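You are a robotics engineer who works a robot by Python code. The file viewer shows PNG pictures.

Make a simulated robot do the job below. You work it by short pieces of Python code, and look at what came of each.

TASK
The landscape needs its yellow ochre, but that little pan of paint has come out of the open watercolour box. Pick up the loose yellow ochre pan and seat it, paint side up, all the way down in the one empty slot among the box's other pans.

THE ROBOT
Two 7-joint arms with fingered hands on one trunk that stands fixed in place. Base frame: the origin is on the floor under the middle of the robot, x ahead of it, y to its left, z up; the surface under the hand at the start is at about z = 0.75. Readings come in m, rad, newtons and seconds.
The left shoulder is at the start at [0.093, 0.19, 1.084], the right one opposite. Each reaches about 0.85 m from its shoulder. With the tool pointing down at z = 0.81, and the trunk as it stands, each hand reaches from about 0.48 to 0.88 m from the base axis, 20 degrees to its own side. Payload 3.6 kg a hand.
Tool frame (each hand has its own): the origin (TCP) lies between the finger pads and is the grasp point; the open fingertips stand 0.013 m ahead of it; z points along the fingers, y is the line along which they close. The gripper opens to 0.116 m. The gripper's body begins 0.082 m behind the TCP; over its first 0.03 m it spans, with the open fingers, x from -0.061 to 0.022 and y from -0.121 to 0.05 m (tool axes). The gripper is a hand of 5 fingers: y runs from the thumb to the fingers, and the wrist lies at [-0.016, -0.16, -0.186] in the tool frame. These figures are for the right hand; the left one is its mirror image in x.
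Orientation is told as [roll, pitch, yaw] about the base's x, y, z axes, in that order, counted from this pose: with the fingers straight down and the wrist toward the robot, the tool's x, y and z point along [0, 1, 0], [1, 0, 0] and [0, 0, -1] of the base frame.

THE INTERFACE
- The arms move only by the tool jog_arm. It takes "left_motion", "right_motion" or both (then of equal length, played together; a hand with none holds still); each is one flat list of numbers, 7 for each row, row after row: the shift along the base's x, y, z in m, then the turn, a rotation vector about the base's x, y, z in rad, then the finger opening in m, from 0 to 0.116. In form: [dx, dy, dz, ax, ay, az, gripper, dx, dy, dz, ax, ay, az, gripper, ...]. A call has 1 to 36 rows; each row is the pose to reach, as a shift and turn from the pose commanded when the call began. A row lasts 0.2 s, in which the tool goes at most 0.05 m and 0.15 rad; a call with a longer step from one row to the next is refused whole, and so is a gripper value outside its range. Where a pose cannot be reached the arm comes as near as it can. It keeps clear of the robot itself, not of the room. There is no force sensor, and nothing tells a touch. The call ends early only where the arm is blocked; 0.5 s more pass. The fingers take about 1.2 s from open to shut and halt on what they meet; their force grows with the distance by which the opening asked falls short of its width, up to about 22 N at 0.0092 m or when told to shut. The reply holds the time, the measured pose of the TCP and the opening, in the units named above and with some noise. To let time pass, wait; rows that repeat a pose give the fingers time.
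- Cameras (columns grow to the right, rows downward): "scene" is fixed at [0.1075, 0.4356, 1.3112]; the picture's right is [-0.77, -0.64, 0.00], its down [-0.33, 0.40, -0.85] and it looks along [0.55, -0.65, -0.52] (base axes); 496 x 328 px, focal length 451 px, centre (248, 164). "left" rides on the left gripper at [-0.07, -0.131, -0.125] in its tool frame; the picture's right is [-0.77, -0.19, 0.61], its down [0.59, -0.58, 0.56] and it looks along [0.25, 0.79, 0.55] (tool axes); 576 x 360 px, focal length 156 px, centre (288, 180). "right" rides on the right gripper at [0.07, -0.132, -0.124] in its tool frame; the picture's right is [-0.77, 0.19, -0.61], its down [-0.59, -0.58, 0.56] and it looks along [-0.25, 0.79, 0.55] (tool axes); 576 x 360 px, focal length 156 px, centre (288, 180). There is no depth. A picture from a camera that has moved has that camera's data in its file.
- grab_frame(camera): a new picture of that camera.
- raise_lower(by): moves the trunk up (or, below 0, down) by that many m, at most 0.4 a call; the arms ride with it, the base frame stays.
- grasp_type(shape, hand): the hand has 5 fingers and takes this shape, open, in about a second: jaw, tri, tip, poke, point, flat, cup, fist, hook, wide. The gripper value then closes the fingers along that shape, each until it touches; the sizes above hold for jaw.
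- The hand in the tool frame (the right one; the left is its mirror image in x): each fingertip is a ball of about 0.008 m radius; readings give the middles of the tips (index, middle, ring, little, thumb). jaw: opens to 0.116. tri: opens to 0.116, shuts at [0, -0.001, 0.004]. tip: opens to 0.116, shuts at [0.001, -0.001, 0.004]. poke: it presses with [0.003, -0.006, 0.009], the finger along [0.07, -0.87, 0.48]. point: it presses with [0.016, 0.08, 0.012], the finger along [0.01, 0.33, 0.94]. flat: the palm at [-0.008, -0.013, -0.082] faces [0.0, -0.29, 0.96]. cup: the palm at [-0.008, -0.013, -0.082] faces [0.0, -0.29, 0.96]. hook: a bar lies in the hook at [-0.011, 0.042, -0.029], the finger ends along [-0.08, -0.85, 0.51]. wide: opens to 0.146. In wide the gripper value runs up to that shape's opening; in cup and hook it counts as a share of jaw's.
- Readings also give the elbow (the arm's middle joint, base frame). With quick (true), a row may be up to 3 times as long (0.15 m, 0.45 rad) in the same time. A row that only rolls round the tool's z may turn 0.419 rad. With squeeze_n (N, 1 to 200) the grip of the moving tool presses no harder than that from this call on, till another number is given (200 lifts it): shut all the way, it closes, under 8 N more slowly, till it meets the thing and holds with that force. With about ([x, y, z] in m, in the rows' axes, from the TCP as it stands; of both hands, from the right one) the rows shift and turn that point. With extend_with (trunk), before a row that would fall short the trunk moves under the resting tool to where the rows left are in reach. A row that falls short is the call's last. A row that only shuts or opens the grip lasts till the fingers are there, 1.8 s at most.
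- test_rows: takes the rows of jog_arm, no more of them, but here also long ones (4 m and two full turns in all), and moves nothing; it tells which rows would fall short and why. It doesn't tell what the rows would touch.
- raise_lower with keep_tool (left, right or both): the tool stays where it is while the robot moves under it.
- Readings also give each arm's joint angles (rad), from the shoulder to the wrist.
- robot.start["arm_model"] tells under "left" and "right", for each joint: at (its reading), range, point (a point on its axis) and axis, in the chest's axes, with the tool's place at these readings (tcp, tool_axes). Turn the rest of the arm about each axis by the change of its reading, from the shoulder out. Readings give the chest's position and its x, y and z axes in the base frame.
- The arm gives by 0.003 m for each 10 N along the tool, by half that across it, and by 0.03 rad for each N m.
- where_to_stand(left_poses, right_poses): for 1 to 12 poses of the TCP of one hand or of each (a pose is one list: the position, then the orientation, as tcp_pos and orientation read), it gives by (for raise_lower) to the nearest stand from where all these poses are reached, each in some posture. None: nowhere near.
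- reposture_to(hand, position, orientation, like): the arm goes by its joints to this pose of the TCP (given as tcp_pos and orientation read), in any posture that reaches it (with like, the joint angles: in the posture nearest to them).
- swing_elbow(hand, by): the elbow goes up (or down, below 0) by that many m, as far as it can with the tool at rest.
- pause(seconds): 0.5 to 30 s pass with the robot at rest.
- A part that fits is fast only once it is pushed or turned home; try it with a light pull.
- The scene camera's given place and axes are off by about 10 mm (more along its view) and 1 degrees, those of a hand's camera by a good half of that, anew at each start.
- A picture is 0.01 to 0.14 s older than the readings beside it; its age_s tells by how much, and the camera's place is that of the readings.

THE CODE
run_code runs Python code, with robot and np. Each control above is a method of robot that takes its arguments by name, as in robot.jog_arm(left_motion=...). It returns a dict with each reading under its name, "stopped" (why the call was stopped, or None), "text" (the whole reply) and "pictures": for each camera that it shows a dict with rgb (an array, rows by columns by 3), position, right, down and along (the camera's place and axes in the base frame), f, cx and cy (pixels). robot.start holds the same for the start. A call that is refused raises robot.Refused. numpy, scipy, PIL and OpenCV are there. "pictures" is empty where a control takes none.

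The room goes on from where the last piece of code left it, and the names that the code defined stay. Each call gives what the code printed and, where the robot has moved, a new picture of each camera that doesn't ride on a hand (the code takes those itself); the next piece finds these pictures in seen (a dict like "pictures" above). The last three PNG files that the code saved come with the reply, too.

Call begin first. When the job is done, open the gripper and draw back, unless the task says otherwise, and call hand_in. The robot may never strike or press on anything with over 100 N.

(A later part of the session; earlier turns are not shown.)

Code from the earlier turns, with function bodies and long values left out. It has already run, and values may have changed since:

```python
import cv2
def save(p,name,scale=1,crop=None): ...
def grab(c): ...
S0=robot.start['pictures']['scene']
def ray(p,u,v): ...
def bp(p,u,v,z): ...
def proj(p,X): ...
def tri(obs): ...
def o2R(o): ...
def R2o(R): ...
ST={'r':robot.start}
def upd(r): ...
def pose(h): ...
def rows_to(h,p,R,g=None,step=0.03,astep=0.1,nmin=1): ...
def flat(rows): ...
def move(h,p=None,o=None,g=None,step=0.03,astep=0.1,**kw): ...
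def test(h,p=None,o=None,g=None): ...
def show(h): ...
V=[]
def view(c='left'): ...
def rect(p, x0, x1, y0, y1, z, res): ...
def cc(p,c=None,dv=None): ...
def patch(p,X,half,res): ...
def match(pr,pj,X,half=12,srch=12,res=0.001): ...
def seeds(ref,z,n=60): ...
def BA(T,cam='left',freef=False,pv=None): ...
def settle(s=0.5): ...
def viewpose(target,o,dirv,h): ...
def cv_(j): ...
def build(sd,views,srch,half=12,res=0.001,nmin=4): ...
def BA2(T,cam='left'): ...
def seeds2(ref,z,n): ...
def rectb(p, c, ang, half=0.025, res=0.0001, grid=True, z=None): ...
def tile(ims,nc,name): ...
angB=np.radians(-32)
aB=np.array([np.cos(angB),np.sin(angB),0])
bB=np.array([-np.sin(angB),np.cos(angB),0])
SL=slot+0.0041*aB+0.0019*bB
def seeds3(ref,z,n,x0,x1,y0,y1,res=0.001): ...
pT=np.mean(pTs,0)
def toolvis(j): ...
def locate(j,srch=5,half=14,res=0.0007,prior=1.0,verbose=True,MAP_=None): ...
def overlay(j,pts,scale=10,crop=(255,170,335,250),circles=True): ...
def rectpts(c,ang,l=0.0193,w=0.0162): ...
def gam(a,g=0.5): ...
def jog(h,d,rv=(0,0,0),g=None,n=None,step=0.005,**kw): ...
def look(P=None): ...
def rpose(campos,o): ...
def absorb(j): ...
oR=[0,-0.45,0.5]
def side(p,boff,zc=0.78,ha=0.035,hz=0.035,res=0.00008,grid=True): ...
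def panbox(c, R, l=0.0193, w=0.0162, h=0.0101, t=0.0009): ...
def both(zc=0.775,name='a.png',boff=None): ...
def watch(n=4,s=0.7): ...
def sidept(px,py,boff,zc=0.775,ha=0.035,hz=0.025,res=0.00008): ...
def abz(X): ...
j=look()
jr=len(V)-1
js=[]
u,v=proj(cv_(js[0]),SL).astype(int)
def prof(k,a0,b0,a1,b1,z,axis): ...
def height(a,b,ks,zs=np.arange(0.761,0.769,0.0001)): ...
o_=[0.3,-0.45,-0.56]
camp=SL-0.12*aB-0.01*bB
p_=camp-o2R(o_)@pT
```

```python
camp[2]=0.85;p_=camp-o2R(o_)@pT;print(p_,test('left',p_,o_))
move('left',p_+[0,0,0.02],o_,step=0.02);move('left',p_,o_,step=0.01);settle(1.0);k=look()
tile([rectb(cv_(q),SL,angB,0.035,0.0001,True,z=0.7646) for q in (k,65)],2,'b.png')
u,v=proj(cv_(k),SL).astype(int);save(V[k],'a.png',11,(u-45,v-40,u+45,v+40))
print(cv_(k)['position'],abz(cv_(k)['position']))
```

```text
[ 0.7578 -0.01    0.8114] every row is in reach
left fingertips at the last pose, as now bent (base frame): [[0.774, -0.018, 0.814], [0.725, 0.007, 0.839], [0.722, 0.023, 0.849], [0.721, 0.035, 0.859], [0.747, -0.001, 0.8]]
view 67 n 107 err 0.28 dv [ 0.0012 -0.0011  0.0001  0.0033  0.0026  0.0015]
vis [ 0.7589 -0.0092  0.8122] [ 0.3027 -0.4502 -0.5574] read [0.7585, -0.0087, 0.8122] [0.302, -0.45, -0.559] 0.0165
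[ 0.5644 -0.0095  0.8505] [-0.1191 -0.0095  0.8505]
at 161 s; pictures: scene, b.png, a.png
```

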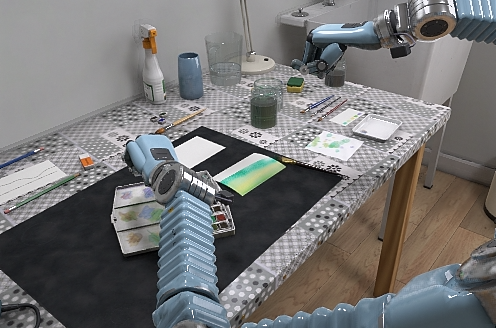

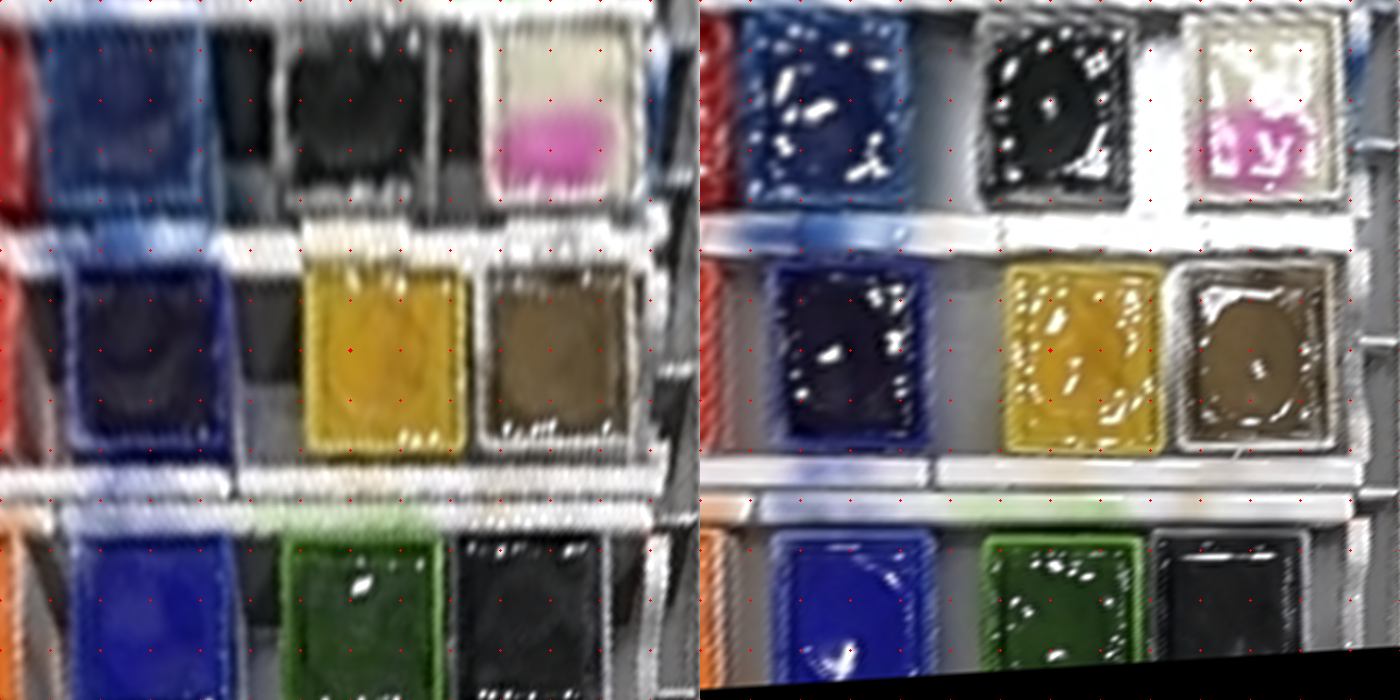

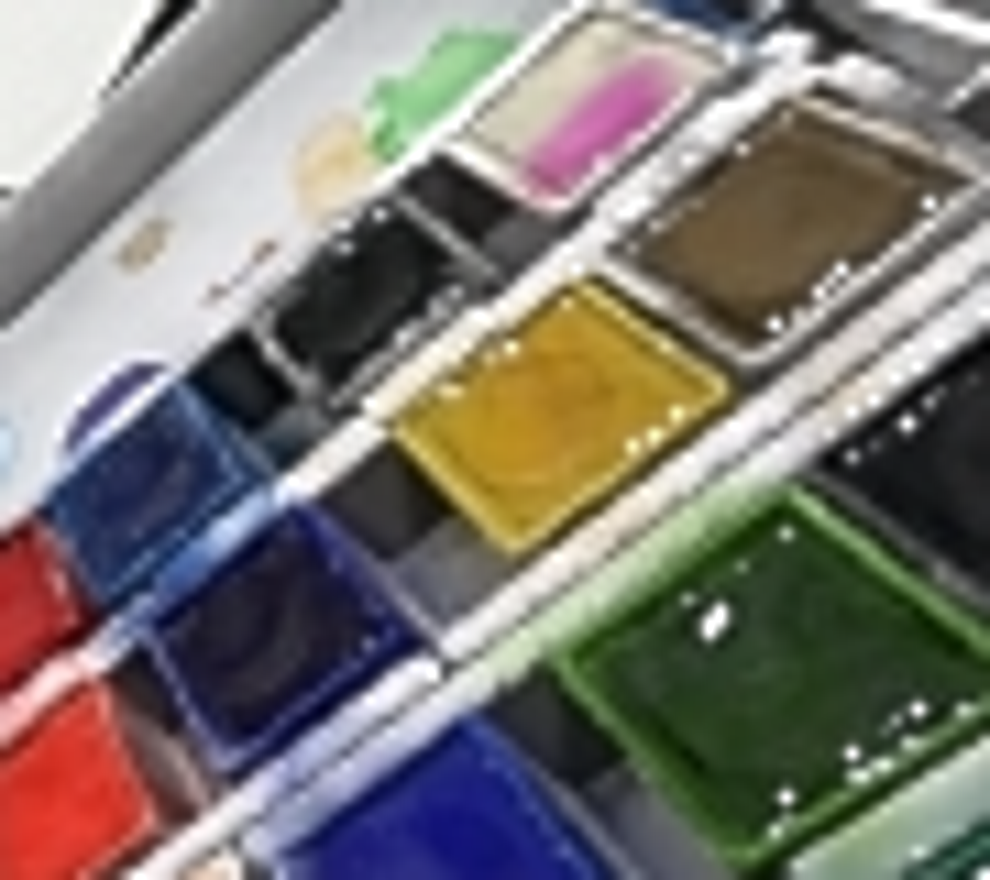

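```python
move('left',[0.72,0.04,0.90],[0.2,-0.3,-0.45],step=0.025)
move('left',[0.56,0.2166,1.0177],[0,0,0],step=0.035)
move('right',[0.5445,-0.2461,0.9789],[0,0,0])
for h in ('left','right'):
    upd(robot.grasp_type(shape='jaw',hand=h));jog(h,[0,0,0],g=0.116,squeeze_n=200)
settle(2.0);show('left');show('right')
ps=view('scene');k=look()
save(np.hstack([S0['rgb'],ps['rgb']]),'a.png',1.7)
tile([rectb(cv_(q),SL+[0,0.06,0],0,0.2,0.0006,False) for q in (0,k)],2,'b.png')
```

```text
left [0.5606, 0.2195, 1.0179] [-0.002, -0.001, -0.003] 0.1161 q [0.998, 1.094, -0.148, 2.169, 0.948, -1.761, 0.82] elb [0.2857, 0.427, 1.0209] t 170.8
right [0.5456, -0.2466, 0.9773] [0.001, 0.002, -0.003] 0.1156 q [0.848, 1.438, -0.283, 2.243, 1.051, -1.388, 0.967] elb [0.2129, -0.4785, 1.0743] t 170.8
view 69 n 155 err 0.13 dv [ 0.0003  0.0001  0.0005 -0.0005  0.0013 -0.    ]
vis [0.5607 0.2183 1.0173] [-0.0008 -0.0012 -0.0028] read [0.5606, 0.2195, 1.0179] [-0.002, -0.001, -0.003] 0.1161
at 171 s; pictures: scene, a.png, b.png
```

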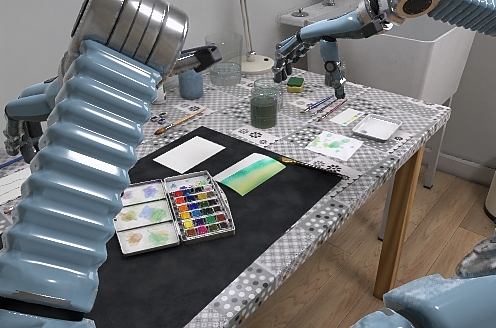

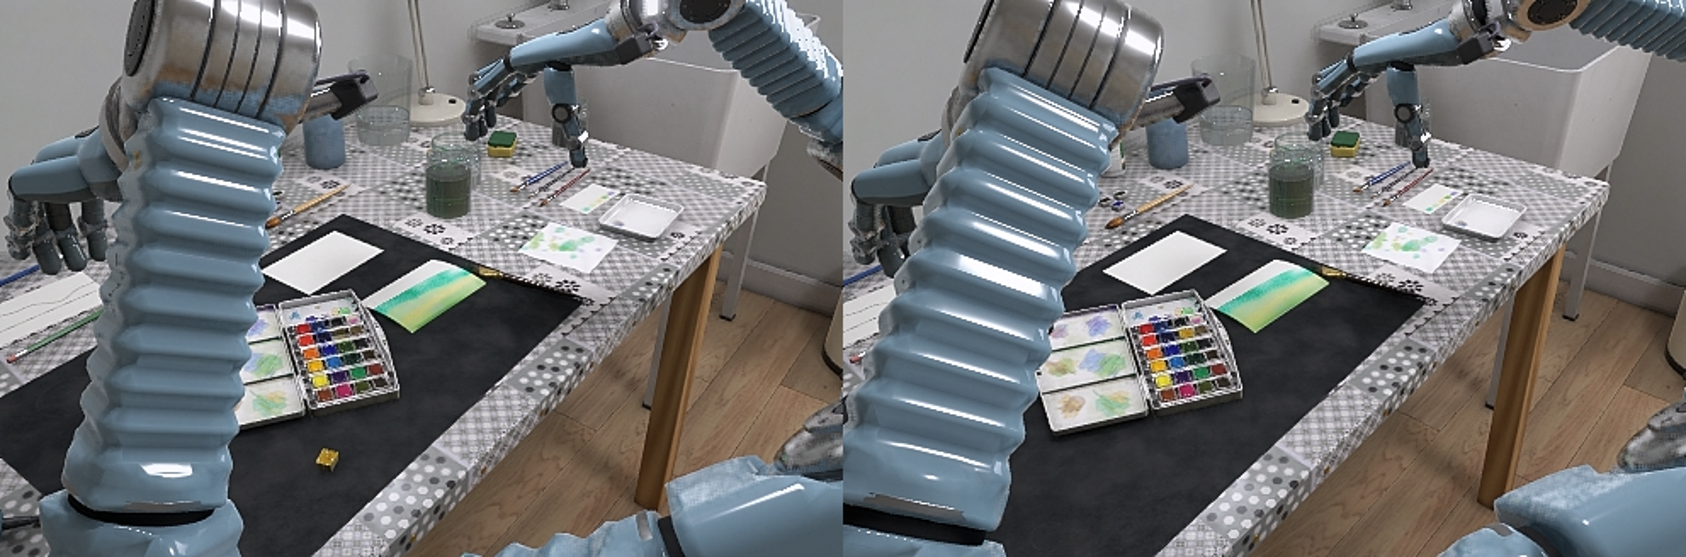

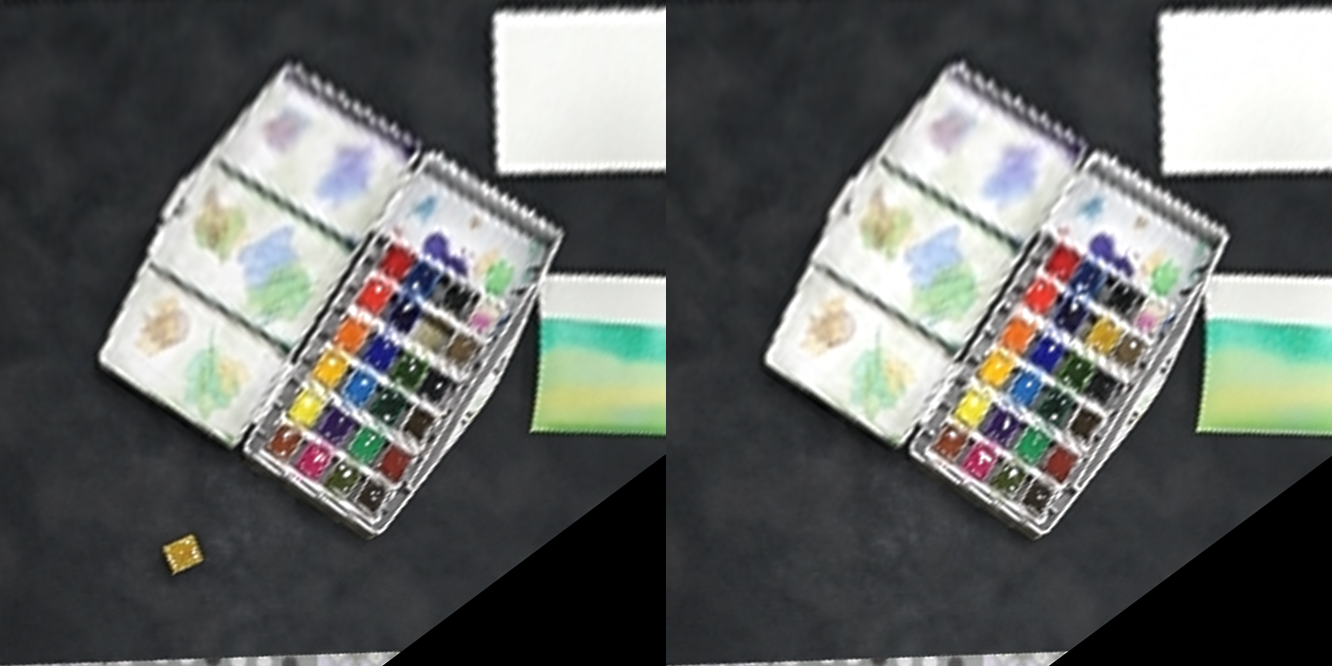

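Request:
hand_in()

```text
Handed in.
```

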